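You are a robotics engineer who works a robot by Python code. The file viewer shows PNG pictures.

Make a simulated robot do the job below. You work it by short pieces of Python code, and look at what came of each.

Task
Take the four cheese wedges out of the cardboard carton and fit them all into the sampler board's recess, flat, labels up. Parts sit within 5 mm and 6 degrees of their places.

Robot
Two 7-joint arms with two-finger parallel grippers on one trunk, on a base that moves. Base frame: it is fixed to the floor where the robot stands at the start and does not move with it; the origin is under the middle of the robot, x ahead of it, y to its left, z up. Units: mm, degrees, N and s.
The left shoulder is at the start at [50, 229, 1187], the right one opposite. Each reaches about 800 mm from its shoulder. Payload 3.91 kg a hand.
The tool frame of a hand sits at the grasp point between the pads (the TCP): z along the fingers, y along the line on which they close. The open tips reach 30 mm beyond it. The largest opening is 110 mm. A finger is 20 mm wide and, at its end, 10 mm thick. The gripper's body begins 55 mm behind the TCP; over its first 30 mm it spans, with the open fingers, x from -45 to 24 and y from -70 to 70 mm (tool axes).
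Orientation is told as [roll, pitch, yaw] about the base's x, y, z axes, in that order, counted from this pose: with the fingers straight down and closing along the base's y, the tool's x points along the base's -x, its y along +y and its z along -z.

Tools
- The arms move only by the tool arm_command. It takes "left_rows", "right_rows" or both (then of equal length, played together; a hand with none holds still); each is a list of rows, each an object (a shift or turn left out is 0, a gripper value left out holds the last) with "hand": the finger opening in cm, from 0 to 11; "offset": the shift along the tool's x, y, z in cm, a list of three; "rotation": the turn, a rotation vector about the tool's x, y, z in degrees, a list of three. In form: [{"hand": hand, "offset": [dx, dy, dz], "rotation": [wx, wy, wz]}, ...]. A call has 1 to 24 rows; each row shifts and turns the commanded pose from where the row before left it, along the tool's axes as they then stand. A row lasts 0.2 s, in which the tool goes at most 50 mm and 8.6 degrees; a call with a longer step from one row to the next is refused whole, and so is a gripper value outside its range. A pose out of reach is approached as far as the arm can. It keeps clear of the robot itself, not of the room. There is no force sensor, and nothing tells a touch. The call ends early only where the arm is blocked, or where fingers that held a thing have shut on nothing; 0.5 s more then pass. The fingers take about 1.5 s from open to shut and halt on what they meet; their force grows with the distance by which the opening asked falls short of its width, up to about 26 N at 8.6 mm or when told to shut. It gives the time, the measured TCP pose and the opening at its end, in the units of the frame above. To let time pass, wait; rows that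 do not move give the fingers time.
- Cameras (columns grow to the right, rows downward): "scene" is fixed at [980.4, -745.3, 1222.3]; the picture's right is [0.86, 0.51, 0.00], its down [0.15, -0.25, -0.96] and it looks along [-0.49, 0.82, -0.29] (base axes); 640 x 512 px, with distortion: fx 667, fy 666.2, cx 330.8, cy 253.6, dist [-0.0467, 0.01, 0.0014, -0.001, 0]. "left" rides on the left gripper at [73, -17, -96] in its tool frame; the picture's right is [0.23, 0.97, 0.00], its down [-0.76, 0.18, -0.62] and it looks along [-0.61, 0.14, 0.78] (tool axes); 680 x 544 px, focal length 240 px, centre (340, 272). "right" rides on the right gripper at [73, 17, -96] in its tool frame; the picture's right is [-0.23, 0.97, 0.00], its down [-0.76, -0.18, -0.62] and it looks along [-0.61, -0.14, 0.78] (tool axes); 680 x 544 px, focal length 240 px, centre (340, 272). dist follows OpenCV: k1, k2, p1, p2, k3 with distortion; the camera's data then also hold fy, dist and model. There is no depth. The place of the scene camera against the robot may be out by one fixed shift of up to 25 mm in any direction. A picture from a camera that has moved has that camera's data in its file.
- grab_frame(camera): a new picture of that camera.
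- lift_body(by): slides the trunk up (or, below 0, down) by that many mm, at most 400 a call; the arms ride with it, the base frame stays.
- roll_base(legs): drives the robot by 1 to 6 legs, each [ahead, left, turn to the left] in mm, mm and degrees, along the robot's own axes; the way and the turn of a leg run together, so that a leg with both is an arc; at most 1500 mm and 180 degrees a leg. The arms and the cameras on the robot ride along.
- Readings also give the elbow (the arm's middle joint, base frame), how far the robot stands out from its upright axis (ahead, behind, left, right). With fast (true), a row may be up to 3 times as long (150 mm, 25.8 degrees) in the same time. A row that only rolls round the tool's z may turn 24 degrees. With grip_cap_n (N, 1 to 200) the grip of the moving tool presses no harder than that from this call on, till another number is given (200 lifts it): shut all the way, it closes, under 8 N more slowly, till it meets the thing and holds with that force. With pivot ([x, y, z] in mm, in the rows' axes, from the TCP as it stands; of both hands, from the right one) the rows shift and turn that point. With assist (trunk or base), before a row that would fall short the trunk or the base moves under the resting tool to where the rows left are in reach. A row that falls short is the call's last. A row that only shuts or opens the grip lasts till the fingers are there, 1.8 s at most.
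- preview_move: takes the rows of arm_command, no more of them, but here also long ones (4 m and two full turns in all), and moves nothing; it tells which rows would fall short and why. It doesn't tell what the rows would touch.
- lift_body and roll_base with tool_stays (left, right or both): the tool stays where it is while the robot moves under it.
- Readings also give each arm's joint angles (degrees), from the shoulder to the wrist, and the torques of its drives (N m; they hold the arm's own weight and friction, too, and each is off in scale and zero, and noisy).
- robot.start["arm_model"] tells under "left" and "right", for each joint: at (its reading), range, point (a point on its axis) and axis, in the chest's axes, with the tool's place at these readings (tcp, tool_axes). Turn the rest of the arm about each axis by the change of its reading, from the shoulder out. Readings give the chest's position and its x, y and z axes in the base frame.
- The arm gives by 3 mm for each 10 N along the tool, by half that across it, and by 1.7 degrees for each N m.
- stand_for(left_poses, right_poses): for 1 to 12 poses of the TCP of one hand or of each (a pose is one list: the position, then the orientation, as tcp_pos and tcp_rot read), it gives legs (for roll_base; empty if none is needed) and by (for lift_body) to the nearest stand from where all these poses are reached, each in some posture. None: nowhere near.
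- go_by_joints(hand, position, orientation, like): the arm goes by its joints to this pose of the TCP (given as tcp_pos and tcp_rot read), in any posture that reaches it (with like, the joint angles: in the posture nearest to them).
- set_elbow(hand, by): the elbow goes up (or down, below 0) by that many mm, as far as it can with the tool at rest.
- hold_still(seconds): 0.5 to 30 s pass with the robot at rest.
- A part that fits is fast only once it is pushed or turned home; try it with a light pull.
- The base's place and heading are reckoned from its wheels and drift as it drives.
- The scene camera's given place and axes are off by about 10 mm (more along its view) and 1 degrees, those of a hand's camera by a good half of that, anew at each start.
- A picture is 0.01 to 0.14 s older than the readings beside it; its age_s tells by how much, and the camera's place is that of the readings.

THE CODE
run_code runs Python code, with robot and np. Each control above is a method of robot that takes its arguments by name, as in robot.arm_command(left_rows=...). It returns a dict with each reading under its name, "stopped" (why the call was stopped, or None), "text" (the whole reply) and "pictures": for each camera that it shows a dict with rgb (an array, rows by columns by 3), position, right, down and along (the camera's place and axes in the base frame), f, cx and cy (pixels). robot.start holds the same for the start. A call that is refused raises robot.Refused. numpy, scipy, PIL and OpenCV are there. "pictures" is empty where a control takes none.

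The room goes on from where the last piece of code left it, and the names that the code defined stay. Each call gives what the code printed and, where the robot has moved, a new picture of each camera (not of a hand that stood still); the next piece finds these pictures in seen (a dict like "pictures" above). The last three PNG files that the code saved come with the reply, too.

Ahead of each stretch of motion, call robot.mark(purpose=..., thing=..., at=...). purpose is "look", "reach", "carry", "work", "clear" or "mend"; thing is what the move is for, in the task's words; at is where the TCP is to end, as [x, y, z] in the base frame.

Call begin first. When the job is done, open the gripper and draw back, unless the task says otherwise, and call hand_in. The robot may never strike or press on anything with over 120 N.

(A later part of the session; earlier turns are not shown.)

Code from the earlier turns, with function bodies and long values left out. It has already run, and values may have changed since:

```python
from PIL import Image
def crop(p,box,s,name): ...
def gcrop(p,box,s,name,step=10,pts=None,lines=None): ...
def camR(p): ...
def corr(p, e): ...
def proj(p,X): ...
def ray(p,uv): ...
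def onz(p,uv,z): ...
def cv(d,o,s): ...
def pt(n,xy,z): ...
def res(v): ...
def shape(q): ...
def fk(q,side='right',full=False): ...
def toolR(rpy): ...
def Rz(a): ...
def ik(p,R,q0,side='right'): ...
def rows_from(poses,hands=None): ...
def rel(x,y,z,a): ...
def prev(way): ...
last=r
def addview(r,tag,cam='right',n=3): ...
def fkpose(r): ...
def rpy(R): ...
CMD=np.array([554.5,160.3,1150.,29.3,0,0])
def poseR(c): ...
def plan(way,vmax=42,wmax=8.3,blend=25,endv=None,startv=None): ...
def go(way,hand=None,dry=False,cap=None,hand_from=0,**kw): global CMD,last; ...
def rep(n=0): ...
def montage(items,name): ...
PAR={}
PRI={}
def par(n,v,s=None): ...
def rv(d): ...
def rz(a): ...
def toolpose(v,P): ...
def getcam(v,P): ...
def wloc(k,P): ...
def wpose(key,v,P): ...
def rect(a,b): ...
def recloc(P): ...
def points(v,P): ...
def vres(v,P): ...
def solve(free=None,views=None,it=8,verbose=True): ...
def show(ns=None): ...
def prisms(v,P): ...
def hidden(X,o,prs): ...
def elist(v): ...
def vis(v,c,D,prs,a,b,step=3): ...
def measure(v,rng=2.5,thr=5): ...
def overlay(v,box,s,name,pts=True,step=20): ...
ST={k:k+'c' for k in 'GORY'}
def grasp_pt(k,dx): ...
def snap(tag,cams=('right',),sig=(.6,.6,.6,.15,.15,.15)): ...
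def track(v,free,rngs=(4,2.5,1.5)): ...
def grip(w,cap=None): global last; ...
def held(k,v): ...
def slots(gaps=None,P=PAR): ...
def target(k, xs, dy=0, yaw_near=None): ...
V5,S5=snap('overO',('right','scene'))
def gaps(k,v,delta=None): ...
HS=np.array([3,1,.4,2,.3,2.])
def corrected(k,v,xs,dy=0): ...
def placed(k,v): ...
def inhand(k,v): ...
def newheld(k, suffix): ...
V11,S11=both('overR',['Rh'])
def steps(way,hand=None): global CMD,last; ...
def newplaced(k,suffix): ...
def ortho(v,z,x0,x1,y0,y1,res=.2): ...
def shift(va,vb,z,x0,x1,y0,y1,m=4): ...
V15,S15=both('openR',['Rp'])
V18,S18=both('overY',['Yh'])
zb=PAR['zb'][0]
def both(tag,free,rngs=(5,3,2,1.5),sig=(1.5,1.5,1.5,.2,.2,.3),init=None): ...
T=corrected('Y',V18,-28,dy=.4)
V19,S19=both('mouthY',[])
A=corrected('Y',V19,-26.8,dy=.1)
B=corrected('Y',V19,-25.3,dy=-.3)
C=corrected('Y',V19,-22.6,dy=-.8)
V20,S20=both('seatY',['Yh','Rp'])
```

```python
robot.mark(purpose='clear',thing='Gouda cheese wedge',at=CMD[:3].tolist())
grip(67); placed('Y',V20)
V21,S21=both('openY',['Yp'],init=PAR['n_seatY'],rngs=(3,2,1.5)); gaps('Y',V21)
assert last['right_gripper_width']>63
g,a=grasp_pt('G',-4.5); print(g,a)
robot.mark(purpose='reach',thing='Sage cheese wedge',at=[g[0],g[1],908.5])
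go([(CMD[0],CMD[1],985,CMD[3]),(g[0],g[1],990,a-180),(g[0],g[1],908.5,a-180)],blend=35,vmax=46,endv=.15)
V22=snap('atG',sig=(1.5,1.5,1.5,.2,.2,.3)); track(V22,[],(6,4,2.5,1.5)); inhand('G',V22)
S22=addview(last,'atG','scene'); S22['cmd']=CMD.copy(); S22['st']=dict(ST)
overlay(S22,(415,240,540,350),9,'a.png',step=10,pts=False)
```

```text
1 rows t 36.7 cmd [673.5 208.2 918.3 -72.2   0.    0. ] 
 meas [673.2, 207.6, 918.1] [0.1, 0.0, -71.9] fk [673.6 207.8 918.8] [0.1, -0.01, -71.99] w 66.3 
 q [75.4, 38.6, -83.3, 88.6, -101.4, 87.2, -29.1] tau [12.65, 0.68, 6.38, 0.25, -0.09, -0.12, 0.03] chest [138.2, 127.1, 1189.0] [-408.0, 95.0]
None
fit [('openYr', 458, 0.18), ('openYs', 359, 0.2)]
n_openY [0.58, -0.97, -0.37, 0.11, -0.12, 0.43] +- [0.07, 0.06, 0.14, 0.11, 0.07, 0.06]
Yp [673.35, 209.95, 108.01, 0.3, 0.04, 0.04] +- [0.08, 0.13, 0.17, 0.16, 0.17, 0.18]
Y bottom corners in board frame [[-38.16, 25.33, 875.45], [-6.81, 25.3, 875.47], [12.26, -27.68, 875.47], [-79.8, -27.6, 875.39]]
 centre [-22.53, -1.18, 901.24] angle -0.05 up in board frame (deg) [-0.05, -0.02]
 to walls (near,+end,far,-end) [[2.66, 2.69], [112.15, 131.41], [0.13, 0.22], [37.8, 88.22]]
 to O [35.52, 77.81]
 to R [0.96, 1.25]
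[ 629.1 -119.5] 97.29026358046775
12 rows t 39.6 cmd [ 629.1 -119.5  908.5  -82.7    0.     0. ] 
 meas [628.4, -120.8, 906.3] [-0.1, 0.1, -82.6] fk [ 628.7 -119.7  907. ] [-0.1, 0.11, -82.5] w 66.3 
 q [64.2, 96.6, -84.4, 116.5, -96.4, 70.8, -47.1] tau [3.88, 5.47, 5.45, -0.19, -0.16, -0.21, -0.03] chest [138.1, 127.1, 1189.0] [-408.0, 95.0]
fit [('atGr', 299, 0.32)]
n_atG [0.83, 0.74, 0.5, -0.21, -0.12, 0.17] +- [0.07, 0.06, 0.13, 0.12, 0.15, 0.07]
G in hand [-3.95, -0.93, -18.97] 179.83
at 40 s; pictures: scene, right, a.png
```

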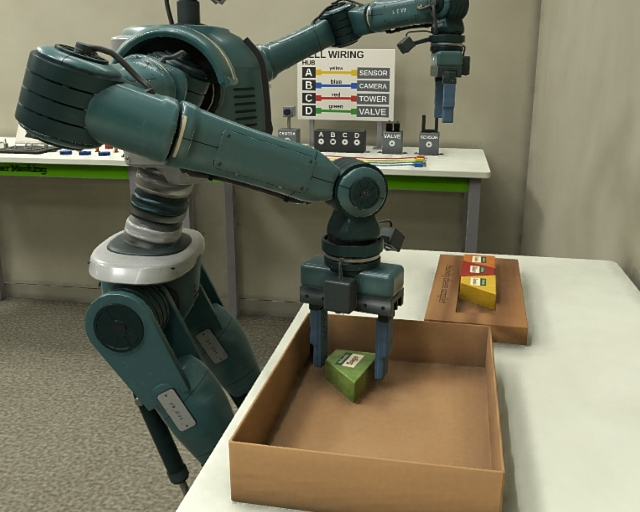

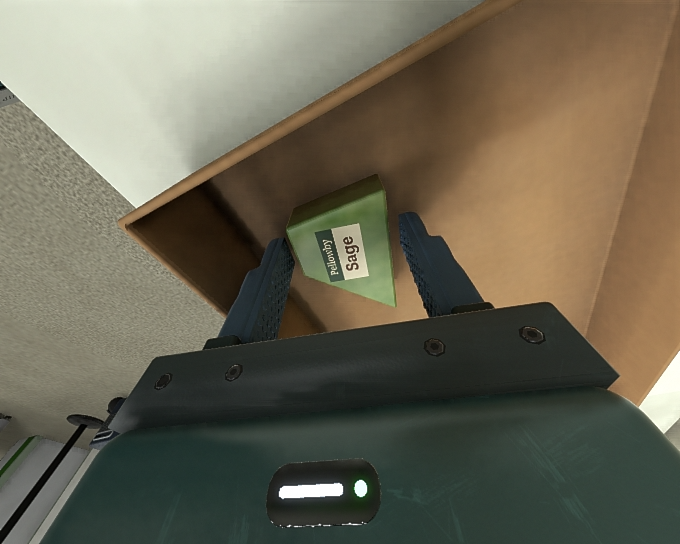

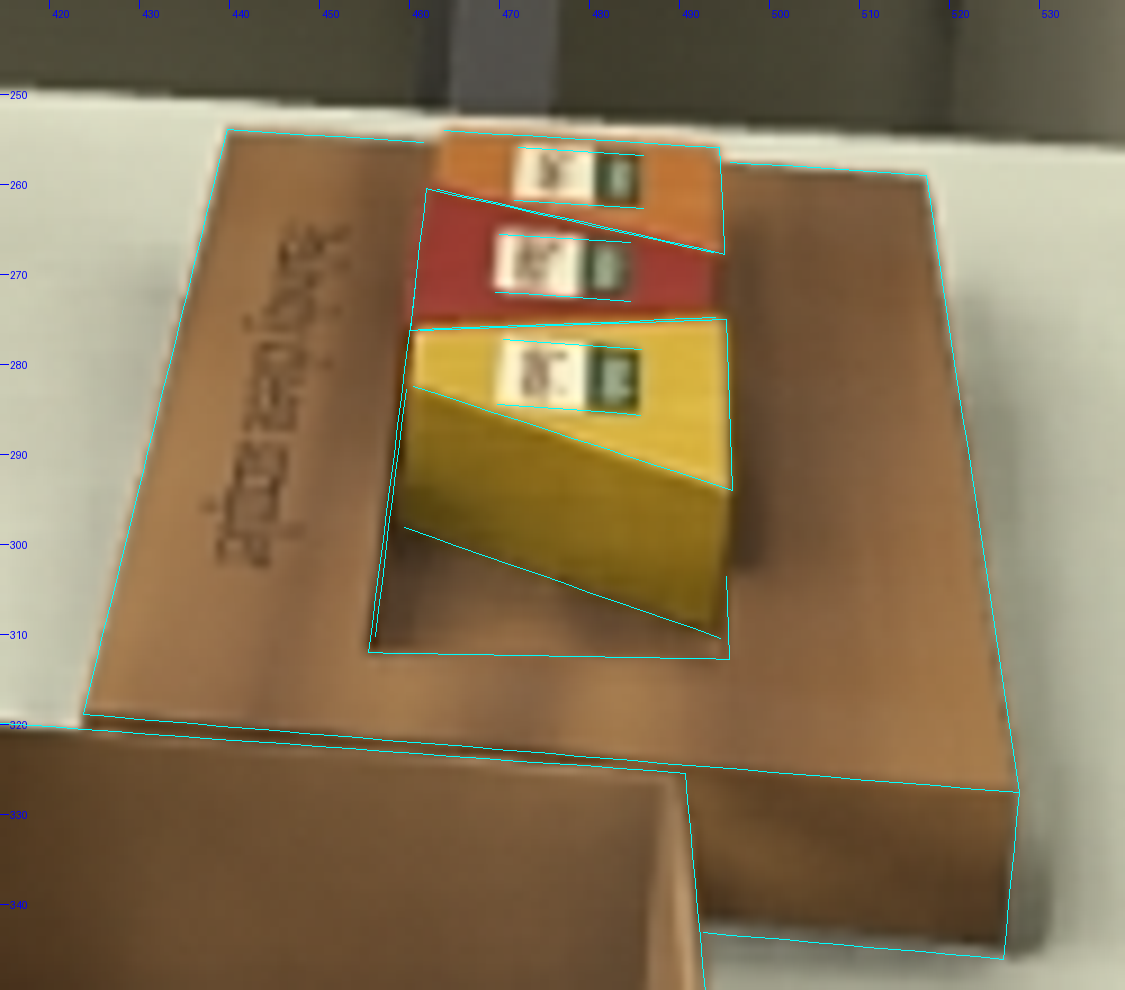

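```python
grip(0,16); held('G',V22); PRI['Gh']=(PRI['Gh'][0],HS)
V23=snap('gripG',sig=(1,1,1,.2,.2,.3)); PAR['n_gripG'][:]=PAR['n_atG']; track(V23,['Gh'],(2.5,2,1.5))
assert 51<last['right_gripper_width']<56 and abs(PAR['Gh'][3]+18.5)<2.5
PAR['Gh'][:]=(PAR['Gh']+PRI['Gh'][0])/2
T=target('G',-99.5,dy=.5,yaw_near=-252); print(T)
way=[(CMD[0],CMD[1],990,CMD[3]-14),(T[0]+4,T[1]-12,985,T[3]+6),(T[0],T[1],952,T[3]-.3)]
n=len(plan(way,blend=22,vmax=46,wmax=8.5,endv=.2))-1; print(n); assert n<=24
Q=plan(way,blend=22,vmax=46,wmax=8.5,endv=.2); print(Q[:7,:4])
pv=robot.preview_move(right_rows=rows_from([(q[:3],poseR(q)) for q in Q]))['text']; print(pv); assert 'every row is in reach' in pv
robot.mark(purpose='carry',thing='Sage cheese wedge',at=T[:3].tolist())
go(way,blend=22,vmax=46,wmax=8.5,endv=.2)
newheld('G','0')
V24,S24=both('overG',['Gh']); solve(verbose=False); show(['B','E','Yp','Gh','n_overG','sl','sG']); gaps('G',V24); gaps('Y',V24)
print('text',shift(V11,V24,zb,-58,-25,38,58))
overlay(V24,(160,0,560,340),3.3,'a.png',pts=False)
```

```text
1 rows t 40.9 cmd [ 629.1 -119.5  908.5  -82.7    0.     0. ] 
 meas [629.1, -120.5, 906.1] [-0.1, 0.1, -82.6] fk [ 629.1 -120.4  907.6] [-0.06, 0.04, -82.48] w 53.5 
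 q [64.2, 96.7, -84.3, 116.5, -96.4, 70.9, -47.2] tau [4.0, 5.68, 5.51, -0.14, -0.05, -0.04, 0.01] chest [138.2, 127.1, 1189.0] [-408.0, 95.0]
None
fit [('gripGr', 230, 0.17)]
n_gripG [-0.02, 0.2, -0.06, 0.08, 0.02, -0.01] +- [0.7, 0.3, 0.68, 0.18, 0.2, 0.07]
Gh [-5.35, -0.44, 179.74, -18.11, -0.16, 0.04] +- [0.18, 0.07, 0.16, 0.31, 0.26, 0.26]
[ 693.9  140.6  919.5 -251.8]
22
[[ 629.1 -119.5  908.5  -82.7]
 [ 629.1 -119.5  936.1  -87.5]
 [ 629.3 -118.5  976.6  -95. ]
 [ 632.2 -108.1  988.2 -103.3]
 [ 635.9  -94.9  989.5 -111.5]
 [ 639.7  -81.2  989.2 -119.8]
 [ 643.5  -67.4  988.9 -128. ]]
every row is in reach
22 rows t 45.7 cmd [ 693.9  140.6  952.  -252.1    0.     0. ] 
 meas [692.0, 139.0, 951.5] [-0.1, 0.0, 108.1] fk [692.5 140.1 952. ] [-0.11, 0.02, 108.06] w 53.5 
 q [75.9, 49.9, -79.0, 94.7, -99.1, 90.8, 145.1] tau [11.97, 1.82, 6.76, 0.29, -0.02, -0.08, -0.03] chest [138.4, 127.2, 1189.3] [-408.0, 95.0]
fit [('overGr', 253, 0.17), ('overGs', 296, 0.22)]
n_overG [-1.12, -0.36, -0.91, 0.03, -0.03, 0.2] +- [0.22, 0.24, 0.18, 0.17, 0.16, 0.09]
Gh [-5.81, -0.3, 180.08, -17.43, 0.02, -0.47] +- [0.14, 0.06, 0.17, 0.21, 0.26, 0.22]
B [665.18, 231.09, 108.06] +- [0.24, 0.26, 0.05]
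E [-128.31, 124.63, 124.42, -118.02, 0.08, 55.8] +- [0.32, 0.19, 0.18, 0.32, 0.05, 0.08]
Yp [673.41, 209.91, 107.96, 0.23, 0.04, 0.06] +- [0.28, 0.47, 0.18, 0.19, 0.17, 0.18]
Gh [-5.7, -0.29, 180.05, -17.62, 0.03, -0.46] +- [0.22, 0.12, 0.18, 0.43, 0.26, 0.23]
n_overG [-1.12, -0.27, -0.95, 0.05, 0.01, 0.16] +- [0.34, 0.42, 0.27, 0.17, 0.17, 0.11]
sl [9.81, 41.66, 19.12, 29.31, 0.25] +- [0.18, 0.18, 0.1, 0.12, 0.12]
sG [32.39] +- [0.16]
G bottom corners in board frame [[-84.1, -24.86, 907.82], [-116.49, -24.88, 907.53], [-126.33, 28.14, 907.45], [-42.47, 28.19, 908.21]]
 centre [-100.54, 1.63, 933.42] angle 0.04 up in board frame (deg) [-0.51, -0.02]
 to walls (near,+end,far,-end) [[-0.21, -0.15], [167.1, 208.53], [2.94, 2.96], [1.98, 2.04]]
 to O [110.26, 120.81]
 to R [33.33, 90.58]
 to Y [4.87, 5.03]
Y bottom corners in board frame [[-38.35, 25.3, 875.33], [-6.89, 25.24, 875.36], [12.14, -27.82, 875.34], [-80.11, -27.65, 875.24]]
 centre [-22.69, -1.26, 901.07] angle -0.1 up in board frame (deg) [-0.06, -0.05]
 to walls (near,+end,far,-end) [[2.69, 2.74], [112.28, 131.5], [0.0, 0.17], [37.32, 87.98]]
 to O [35.3, 77.73]
 to R [0.9, 1.14]
text (3.8, 0.0, 0.11)
at 46 s; pictures: scene, right, a.png
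```

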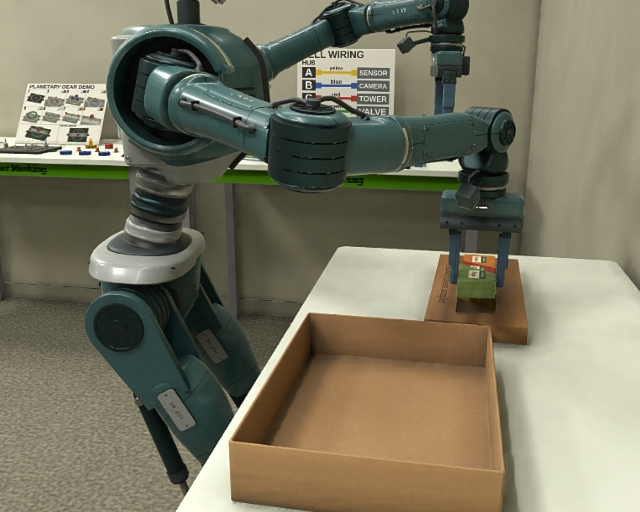

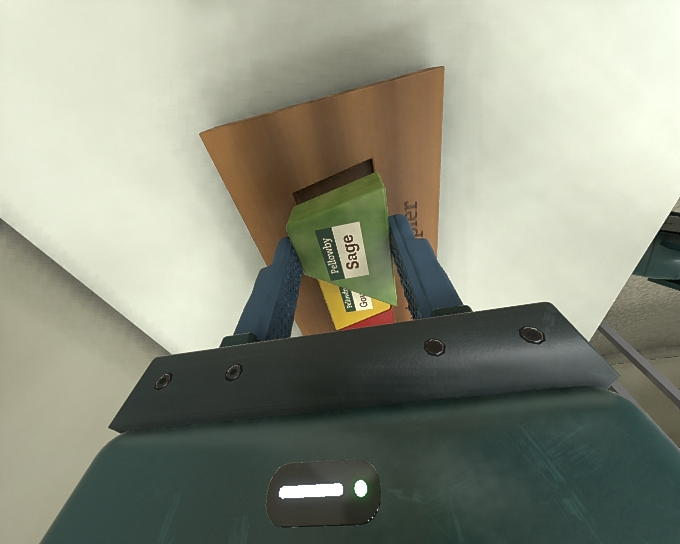

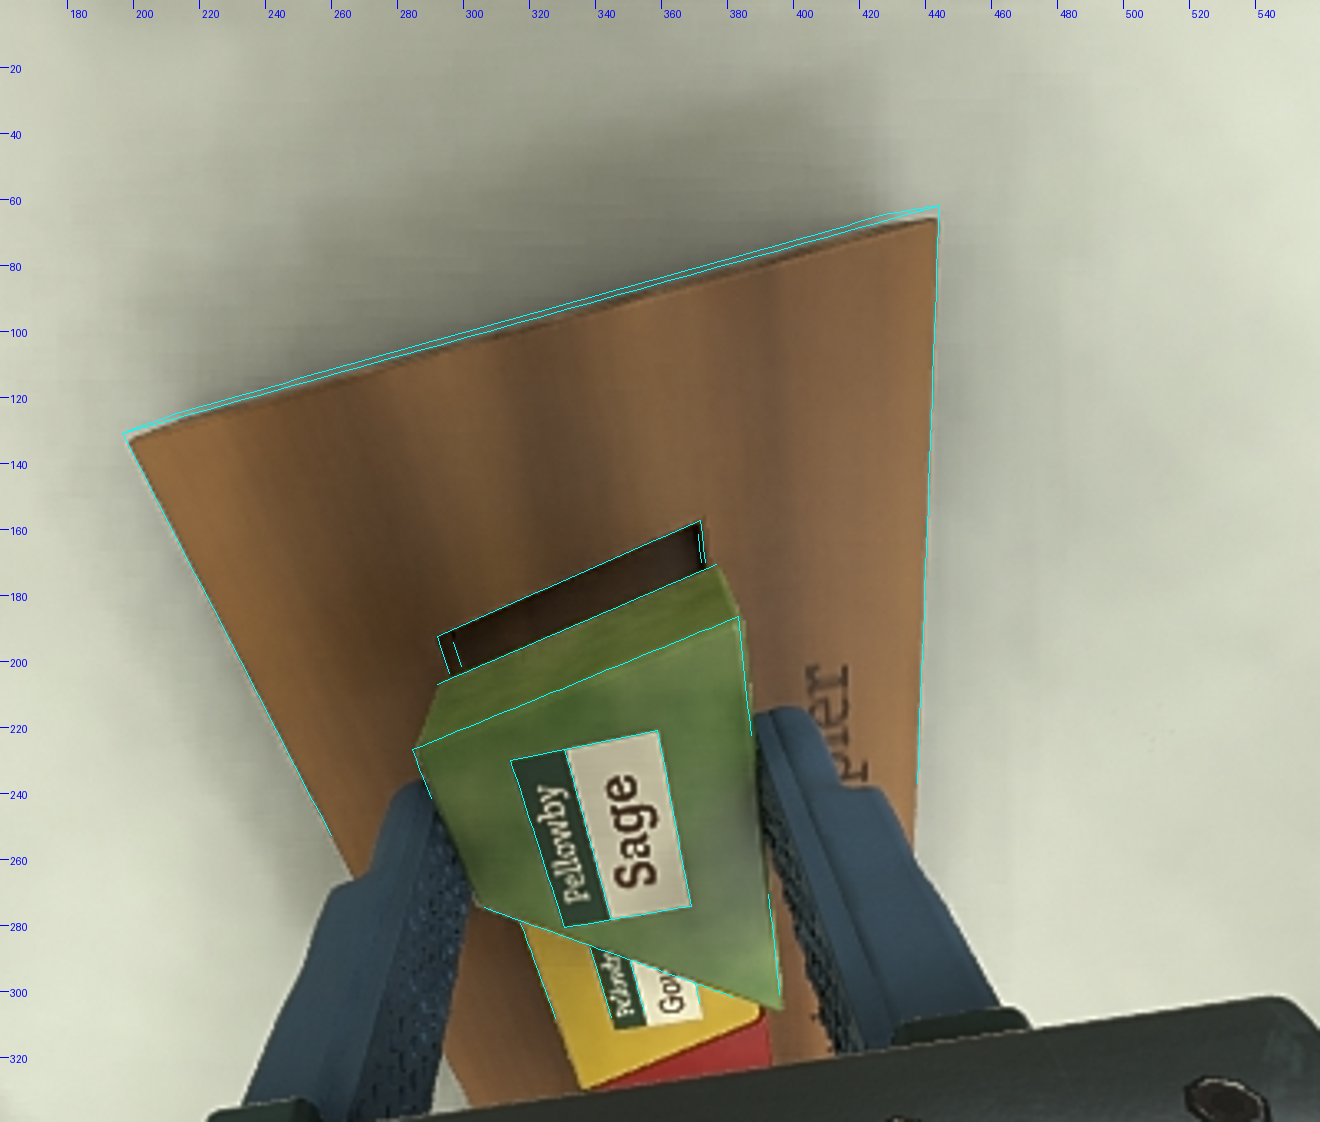

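```python
T=corrected('G',V24,-99.8,dy=.8); print(T)
go([(T[0],T[1],933,T[3]+.1)],vmax=14)
V25,S25=both('mouthG',[]); gaps('G',V25); print(corrected('G',V25,-99.6,.1))
D=points(V25,PAR); gcrop(V25['pic'],(260,140,430,345),5,'a.png',pts=proj(getcam(V25,PAR),[D[n] for n in('YL2','YL3','YL6','YL4','E1','E4','G2b','G3b')]))
```

```text
[ 694.4  141.5  919.4 -252.1]
3 rows t 46.7 cmd [ 694.4  141.5  933.  -252.     0.     0. ] 
 meas [692.4, 140.4, 933.4] [-0.1, 0.0, 108.2] fk [693.2 140.5 934.1] [-0.09, -0.04, 108.26] w 53.5 
 q [74.1, 49.5, -79.6, 93.8, -100.4, 88.8, 144.5] tau [12.04, 2.25, 6.6, 0.75, -0.17, -0.14, 0.06] chest [138.3, 127.1, 1189.3] [-408.0, 95.0]
fit [('mouthGr', 263, 0.2), ('mouthGs', 290, 0.23)]
n_mouthG [-0.45, -0.86, -0.08, 0.02, 0.05, 0.25] +- [0.16, 0.16, 0.14, 0.17, 0.15, 0.08]
G bottom corners in board frame [[-84.05, -26.0, 889.66], [-116.44, -26.11, 889.38], [-126.43, 26.89, 889.36], [-42.57, 27.16, 890.09]]
 centre [-100.56, 0.43, 915.3] angle 0.19 up in board frame (deg) [-0.5, -0.07]
 to walls (near,+end,far,-end) [[0.82, 1.1], [167.19, 208.48], [1.71, 1.82], [1.65, 1.86]]
 to O [109.84, 120.22]
 to R [33.77, 90.93]
 to Y [4.12, 4.47]
[ 694.3  142.5  918.5 -252.2]
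at 47 s; pictures: scene, right, a.png
```

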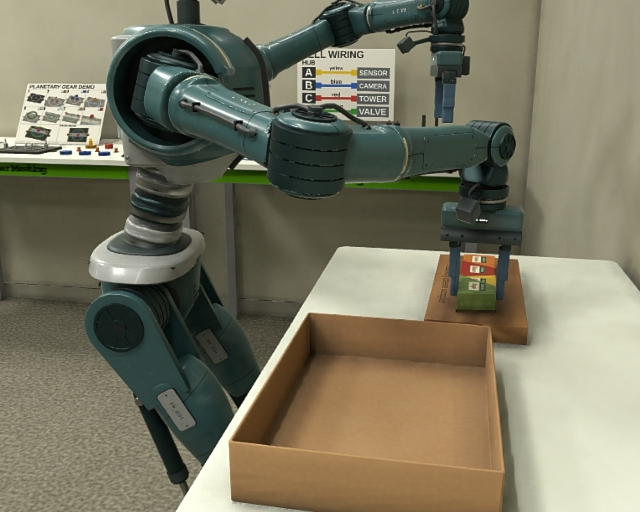

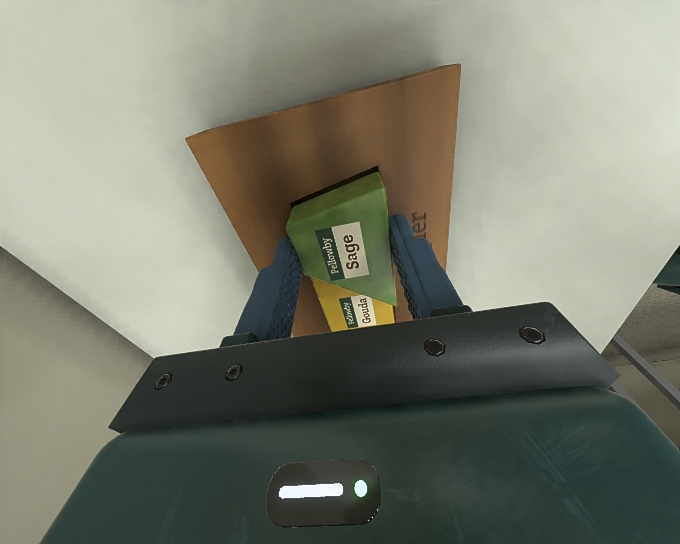

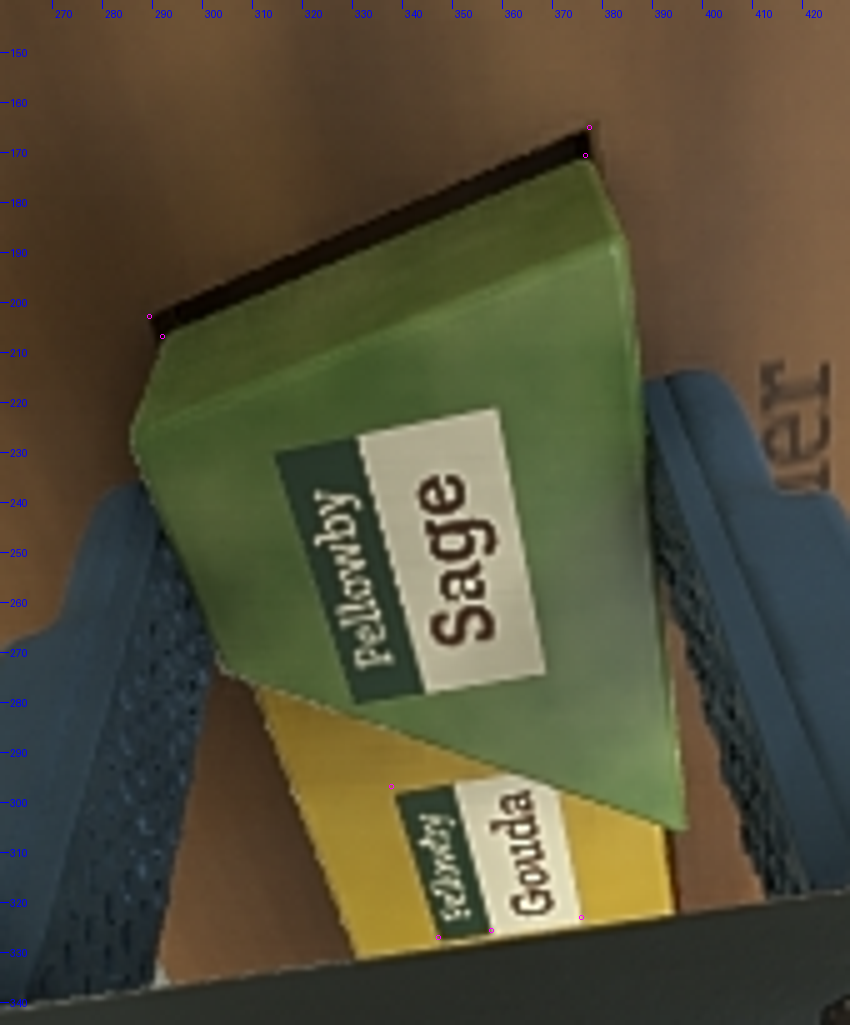

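```python
T=corrected('G',V25,-99.3,.1); z0=CMD[2]
steps([(T[0],T[1],z0-2,T[3]),(T[0],T[1],z0-6.5,T[3]),(T[0],T[1],z0-11,T[3]),(T[0],T[1],T[2]-.2,T[3])])
newheld('G','1')
V26,S26=both('seatG',['Gh']); gaps('G',V26); gaps('Y',V26)
overlay(S26,(415,240,540,350),9,'a.png',step=10,pts=False)
```

```text
4 rows t 47.8 cmd [ 694.2  142.8  918.3 -252.2    0.     0. ] 
 meas [693.5, 142.4, 917.7] [-0.1, 0.1, 107.6] fk [692.7 142.4 919.1] [-0.01, 0.06, 107.7] w 53.5 
 q [72.7, 48.8, -80.2, 92.9, -101.5, 87.3, 145.0] tau [12.17, 1.7, 6.31, 0.76, -0.13, -0.17, 0.04] chest [138.1, 127.0, 1189.3] [-408.0, 95.0]
fit [('seatGr', 253, 0.22), ('seatGs', 288, 0.21)]
n_seatG [-0.59, -1.03, 0.08, -0.03, -0.01, -0.02] +- [0.15, 0.14, 0.12, 0.15, 0.14, 0.06]
Gh [-6.04, -0.2, 179.88, -17.1, 0.14, -0.14] +- [0.13, 0.05, 0.15, 0.19, 0.25, 0.23]
G bottom corners in board frame [[-83.72, -26.08, 875.54], [-116.11, -25.83, 875.48], [-125.51, 27.27, 875.6], [-41.66, 26.63, 875.76]]
 centre [-99.77, 0.49, 901.32] angle -0.44 up in board frame (deg) [-0.11, -0.15]
 to walls (near,+end,far,-end) [[0.72, 1.36], [166.28, 208.14], [1.74, 1.99], [2.24, 2.62]]
 to O [108.79, 119.89]
 to R [33.1, 90.64]
 to Y [3.42, 3.81]
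Y bottom corners in board frame [[-38.35, 25.3, 875.33], [-6.89, 25.24, 875.36], [12.14, -27.82, 875.34], [-80.11, -27.65, 875.24]]
 centre [-22.69, -1.26, 901.07] angle -0.1 up in board frame (deg) [-0.06, -0.05]
 to walls (near,+end,far,-end) [[2.69, 2.74], [112.28, 131.5], [0.0, 0.17], [37.32, 87.98]]
 to O [35.3, 77.73]
 to R [0.9, 1.14]
at 48 s; pictures: scene, right, a.png
```

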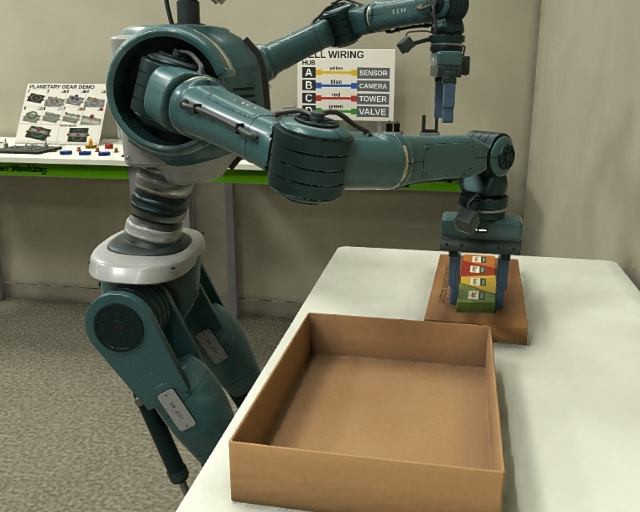

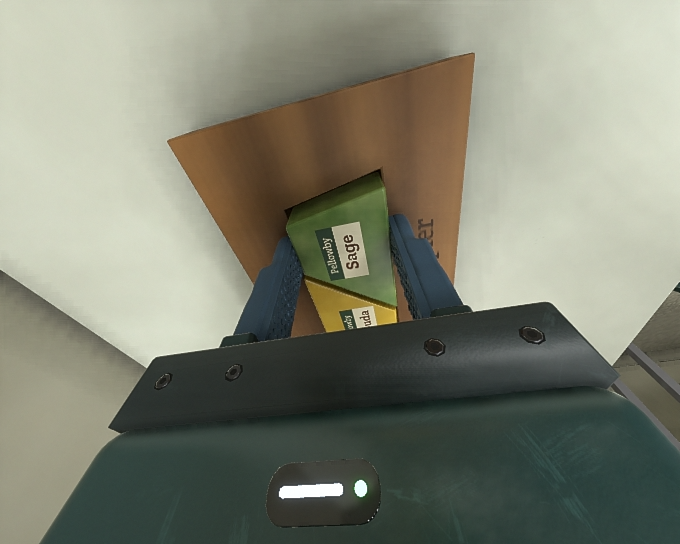

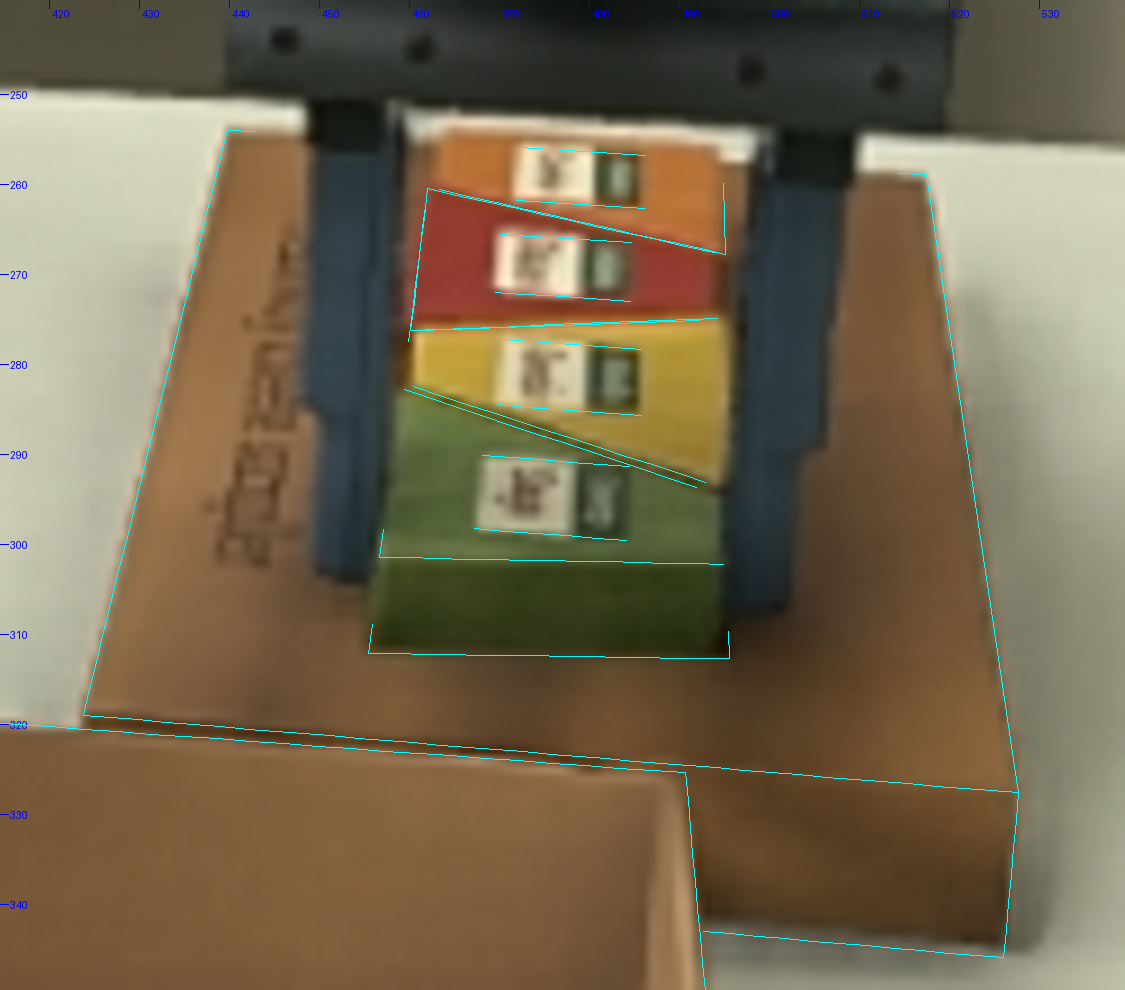

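```python
robot.mark(purpose='clear',thing='Sage cheese wedge',at=[660,170,1090])
grip(68); placed('G',V26)
assert last['right_gripper_width']>63
go([(CMD[0],CMD[1],985,CMD[3]),(660,170,1090,CMD[3])],hand=100,blend=30)
for k in 'YRO': newplaced(k,'9')
for k in 'GYRO': PRI[k+'p']=(PRI[k+'p'][0],np.array([3,3,3,3,3,3.]))
V27,S27=both('final',[k+'p' for k in 'GYRO'],rngs=(3,2,1.5))
sl_=slots()[0]; print(sl_)
for k in 'GYRO': gaps(k,V27)
gcrop(V27['pic'],(220,60,460,340),4,'a.png'); overlay(S27,(220,240,540,512),4,'b.png',pts=False)
Image.fromarray(ortho(V27,901.2,-170,170,-75,75,.28)).save('c.png')
```

```text
1 rows t 48.4 cmd [ 694.2  142.8  918.3 -252.2    0.     0. ] 
 meas [693.5, 142.6, 917.7] [-0.1, 0.0, 107.8] fk [692.3 142.8 919.2] [-0.01, 0.04, 107.7] w 67.4 
 q [72.7, 48.8, -80.2, 93.0, -101.5, 87.3, 145.1] tau [11.78, 1.99, 6.46, 0.3, -0.05, -0.1, -0.02] chest [138.2, 127.1, 1189.3] [-408.0, 95.0]
None
6 rows t 50.1 cmd [ 660.   170.  1090.  -252.2    0.     0. ] 
 meas [658.8, 168.7, 1090.4] [-0.1, 0.0, 107.8] fk [ 660.8  168.7 1090.6] [-0.08, 0.13, 107.68] w 99.8 
 q [95.0, 45.4, -79.9, 96.8, -84.9, 103.2, 153.9] tau [11.81, -0.36, 6.55, -1.13, -0.01, -0.08, -0.02] chest [140.2, 126.2, 1187.0] [-408.0, 95.0]
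fit [('finalr', 367, 0.09), ('finals', 310, 0.2)]
n_final [-0.59, -1.5, 0.59, -0.01, -0.0, 0.03] +- [0.6, 0.54, 0.42, 0.13, 0.16, 0.08]
Gp [695.61, 136.47, -71.96, 0.47, 0.36, 0.44] +- [0.18, 0.23, 0.39, 0.21, 0.55, 0.88]
Yp [673.06, 210.21, 107.98, 0.42, 0.18, 0.52] +- [0.18, 0.32, 0.33, 0.3, 0.56, 0.86]
Rp [654.14, 262.12, -72.6, 0.12, 0.49, 0.55] +- [0.24, 0.45, 0.75, 0.38, 0.87, 1.38]
Op [633.91, 329.64, 108.02, 0.14, -0.7, 0.08] +- [0.43, 1.73, 0.73, 1.87, 1.83, 1.68]
{'G': np.float64(-100.47673954171344), 'Y': np.float64(-25.29503017490321), 'R': np.float64(30.879217679160856), 'O': np.float64(102.15902648158206)}
G bottom corners in board frame [[-82.98, -25.98, 875.56], [-115.38, -25.96, 875.29], [-125.16, 27.06, 875.49], [-41.3, 27.03, 876.19]]
 centre [-99.39, 0.41, 901.31] angle -0.02 up in board frame (deg) [-0.48, -0.31]
 to walls (near,+end,far,-end) [[0.92, 0.95], [165.93, 207.41], [1.84, 1.86], [2.93, 2.94]]
 to O [108.87, 119.65]
 to R [34.29, 91.07]
 to Y [3.47, 3.54]
Y bottom corners in board frame [[-37.84, 25.71, 875.63], [-6.38, 25.67, 875.81], [12.67, -27.38, 875.51], [-79.58, -27.25, 874.98]]
 centre [-22.3, -1.02, 901.26] angle -0.08 up in board frame (deg) [-0.33, -0.44]
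 to walls (near,+end,far,-end) [[2.27, 2.32], [111.75, 131.0], [0.44, 0.57], [37.91, 88.56]]
 to G [3.47, 3.54]
 to O [35.29, 77.65]
 to R [1.18, 1.75]
R bottom corners in board frame [[52.63, -25.7, 875.26], [13.18, -25.24, 874.82], [-5.33, 28.0, 874.97], [82.55, 26.99, 875.94]]
 centre [32.92, 0.87, 900.96] angle -0.66 up in board frame (deg) [-0.64, -0.37]
 to walls (near,+end,far,-end) [[-0.02, 1.0], [42.07, 71.79], [2.12, 2.58], [120.94, 129.49]]
 to G [27.68, 75.14]
 to O [0.49, 1.15]
 to Y [1.2, 1.77]
O bottom corners in board frame [[82.47, 25.83, 875.6], [123.76, 25.8, 875.14], [123.98, -27.22, 874.86], [53.12, -27.17, 875.65]]
 centre [103.38, -0.83, 900.98] angle -0.04 up in board frame (deg) [0.64, -0.3]
 to walls (near,+end,far,-end) [[2.16, 2.18], [0.44, 0.86], [0.6, 0.65], [168.43, 206.9]]
 to G [98.04, 107.74]
 to R [0.51, 1.16]
 to Y [38.15, 83.68]
at 50 s; pictures: scene, right, a.png, b.png, c.png
```

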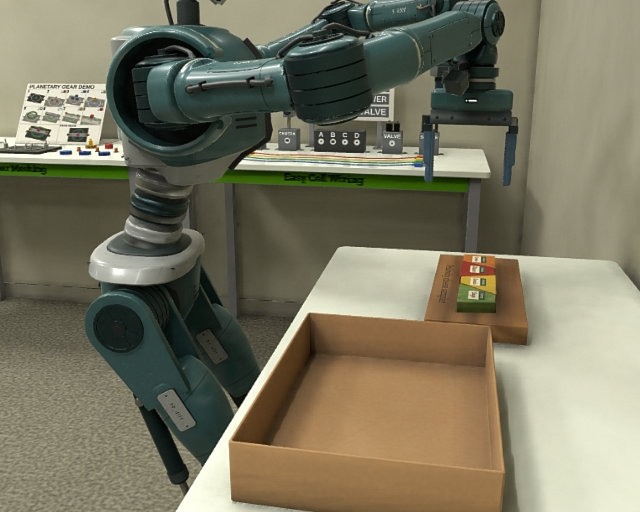

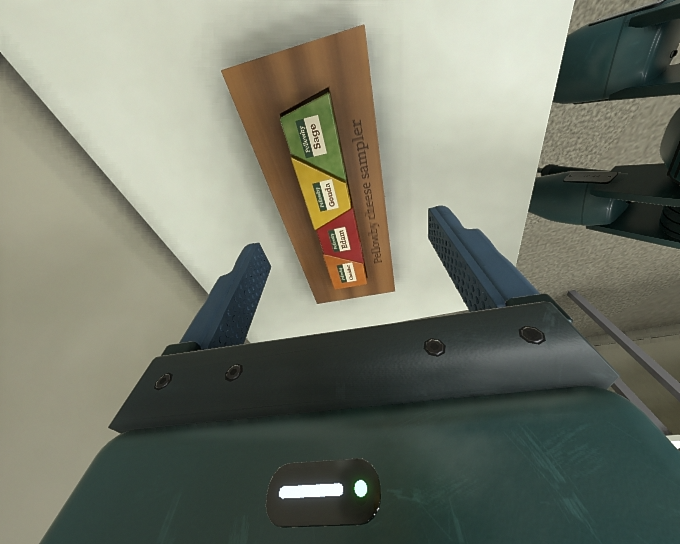

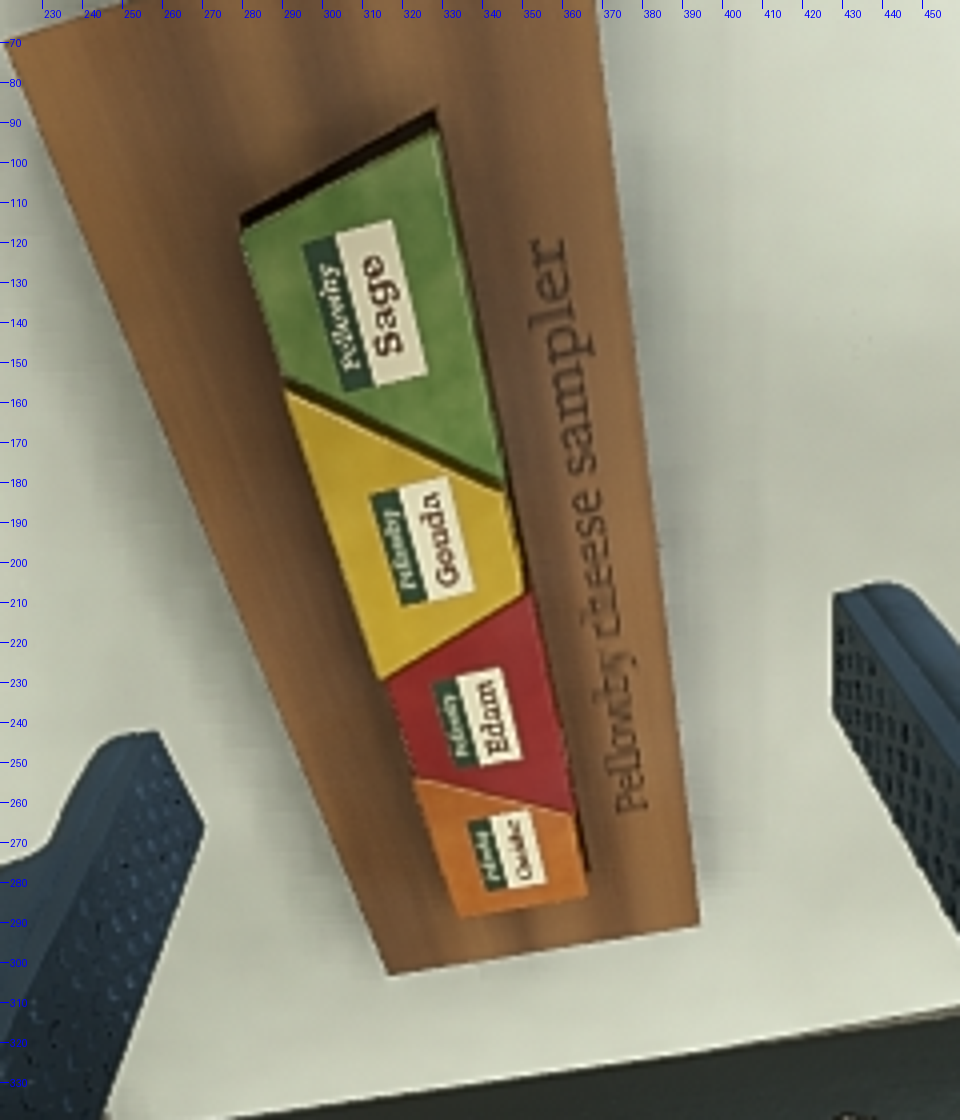

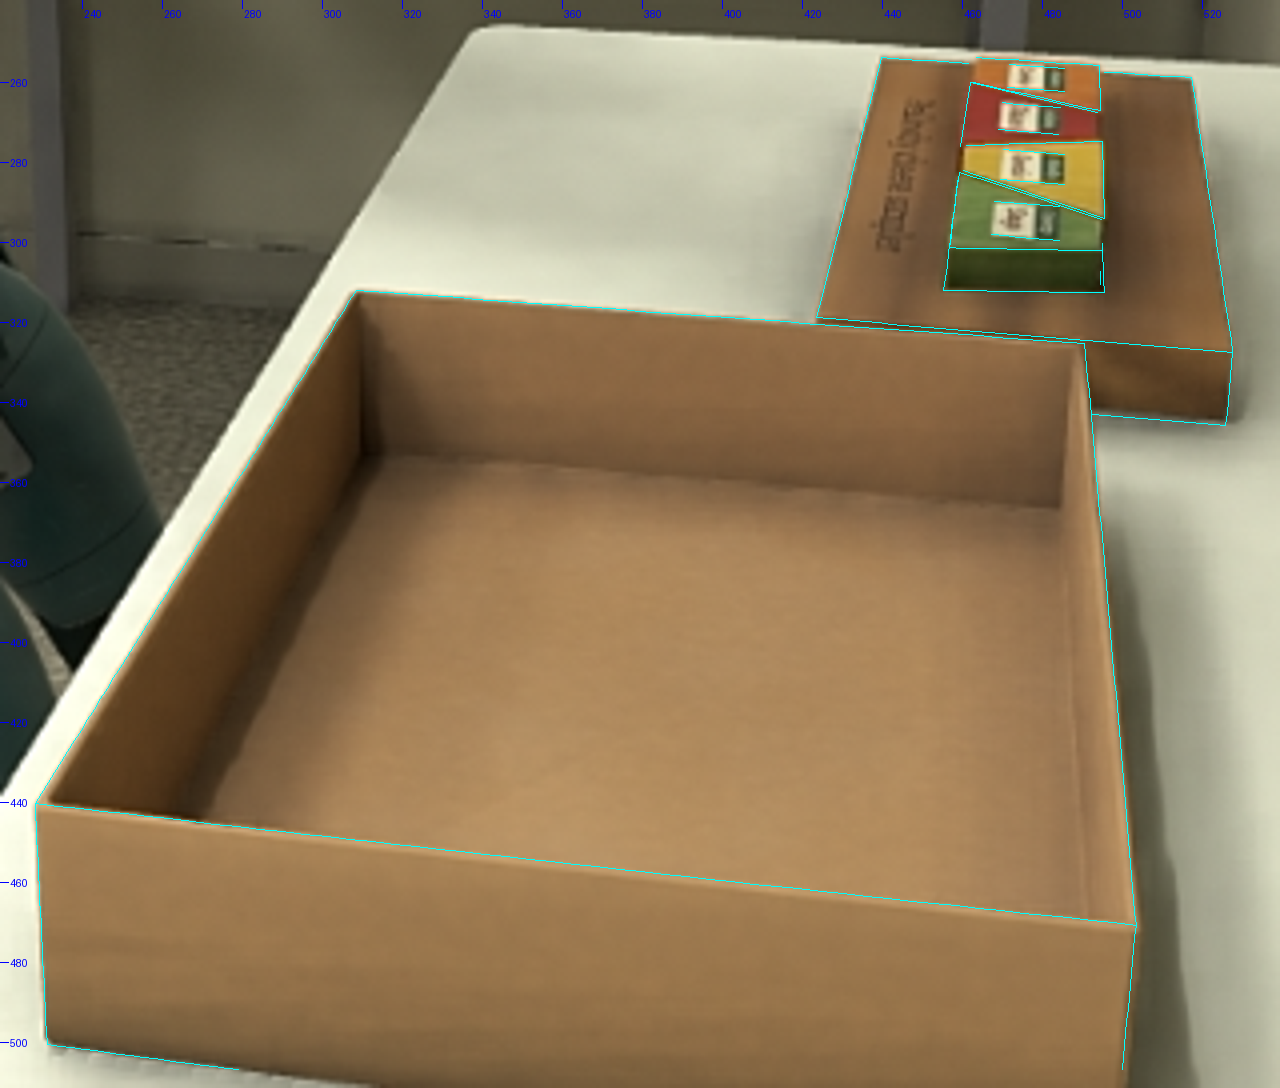

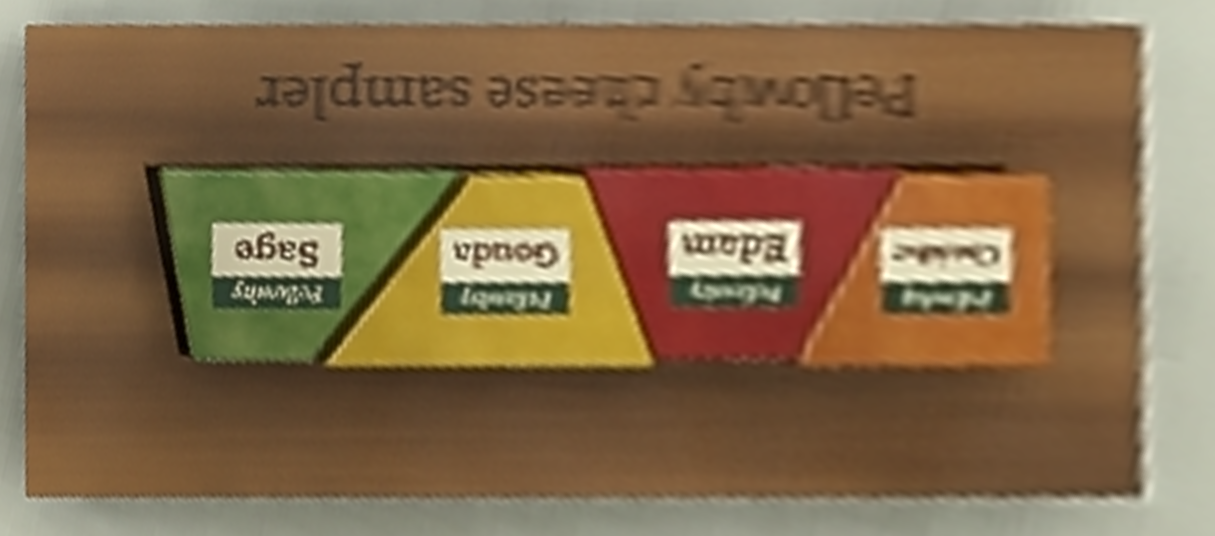

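Request:
hand_in()

```text
Handed in.
```

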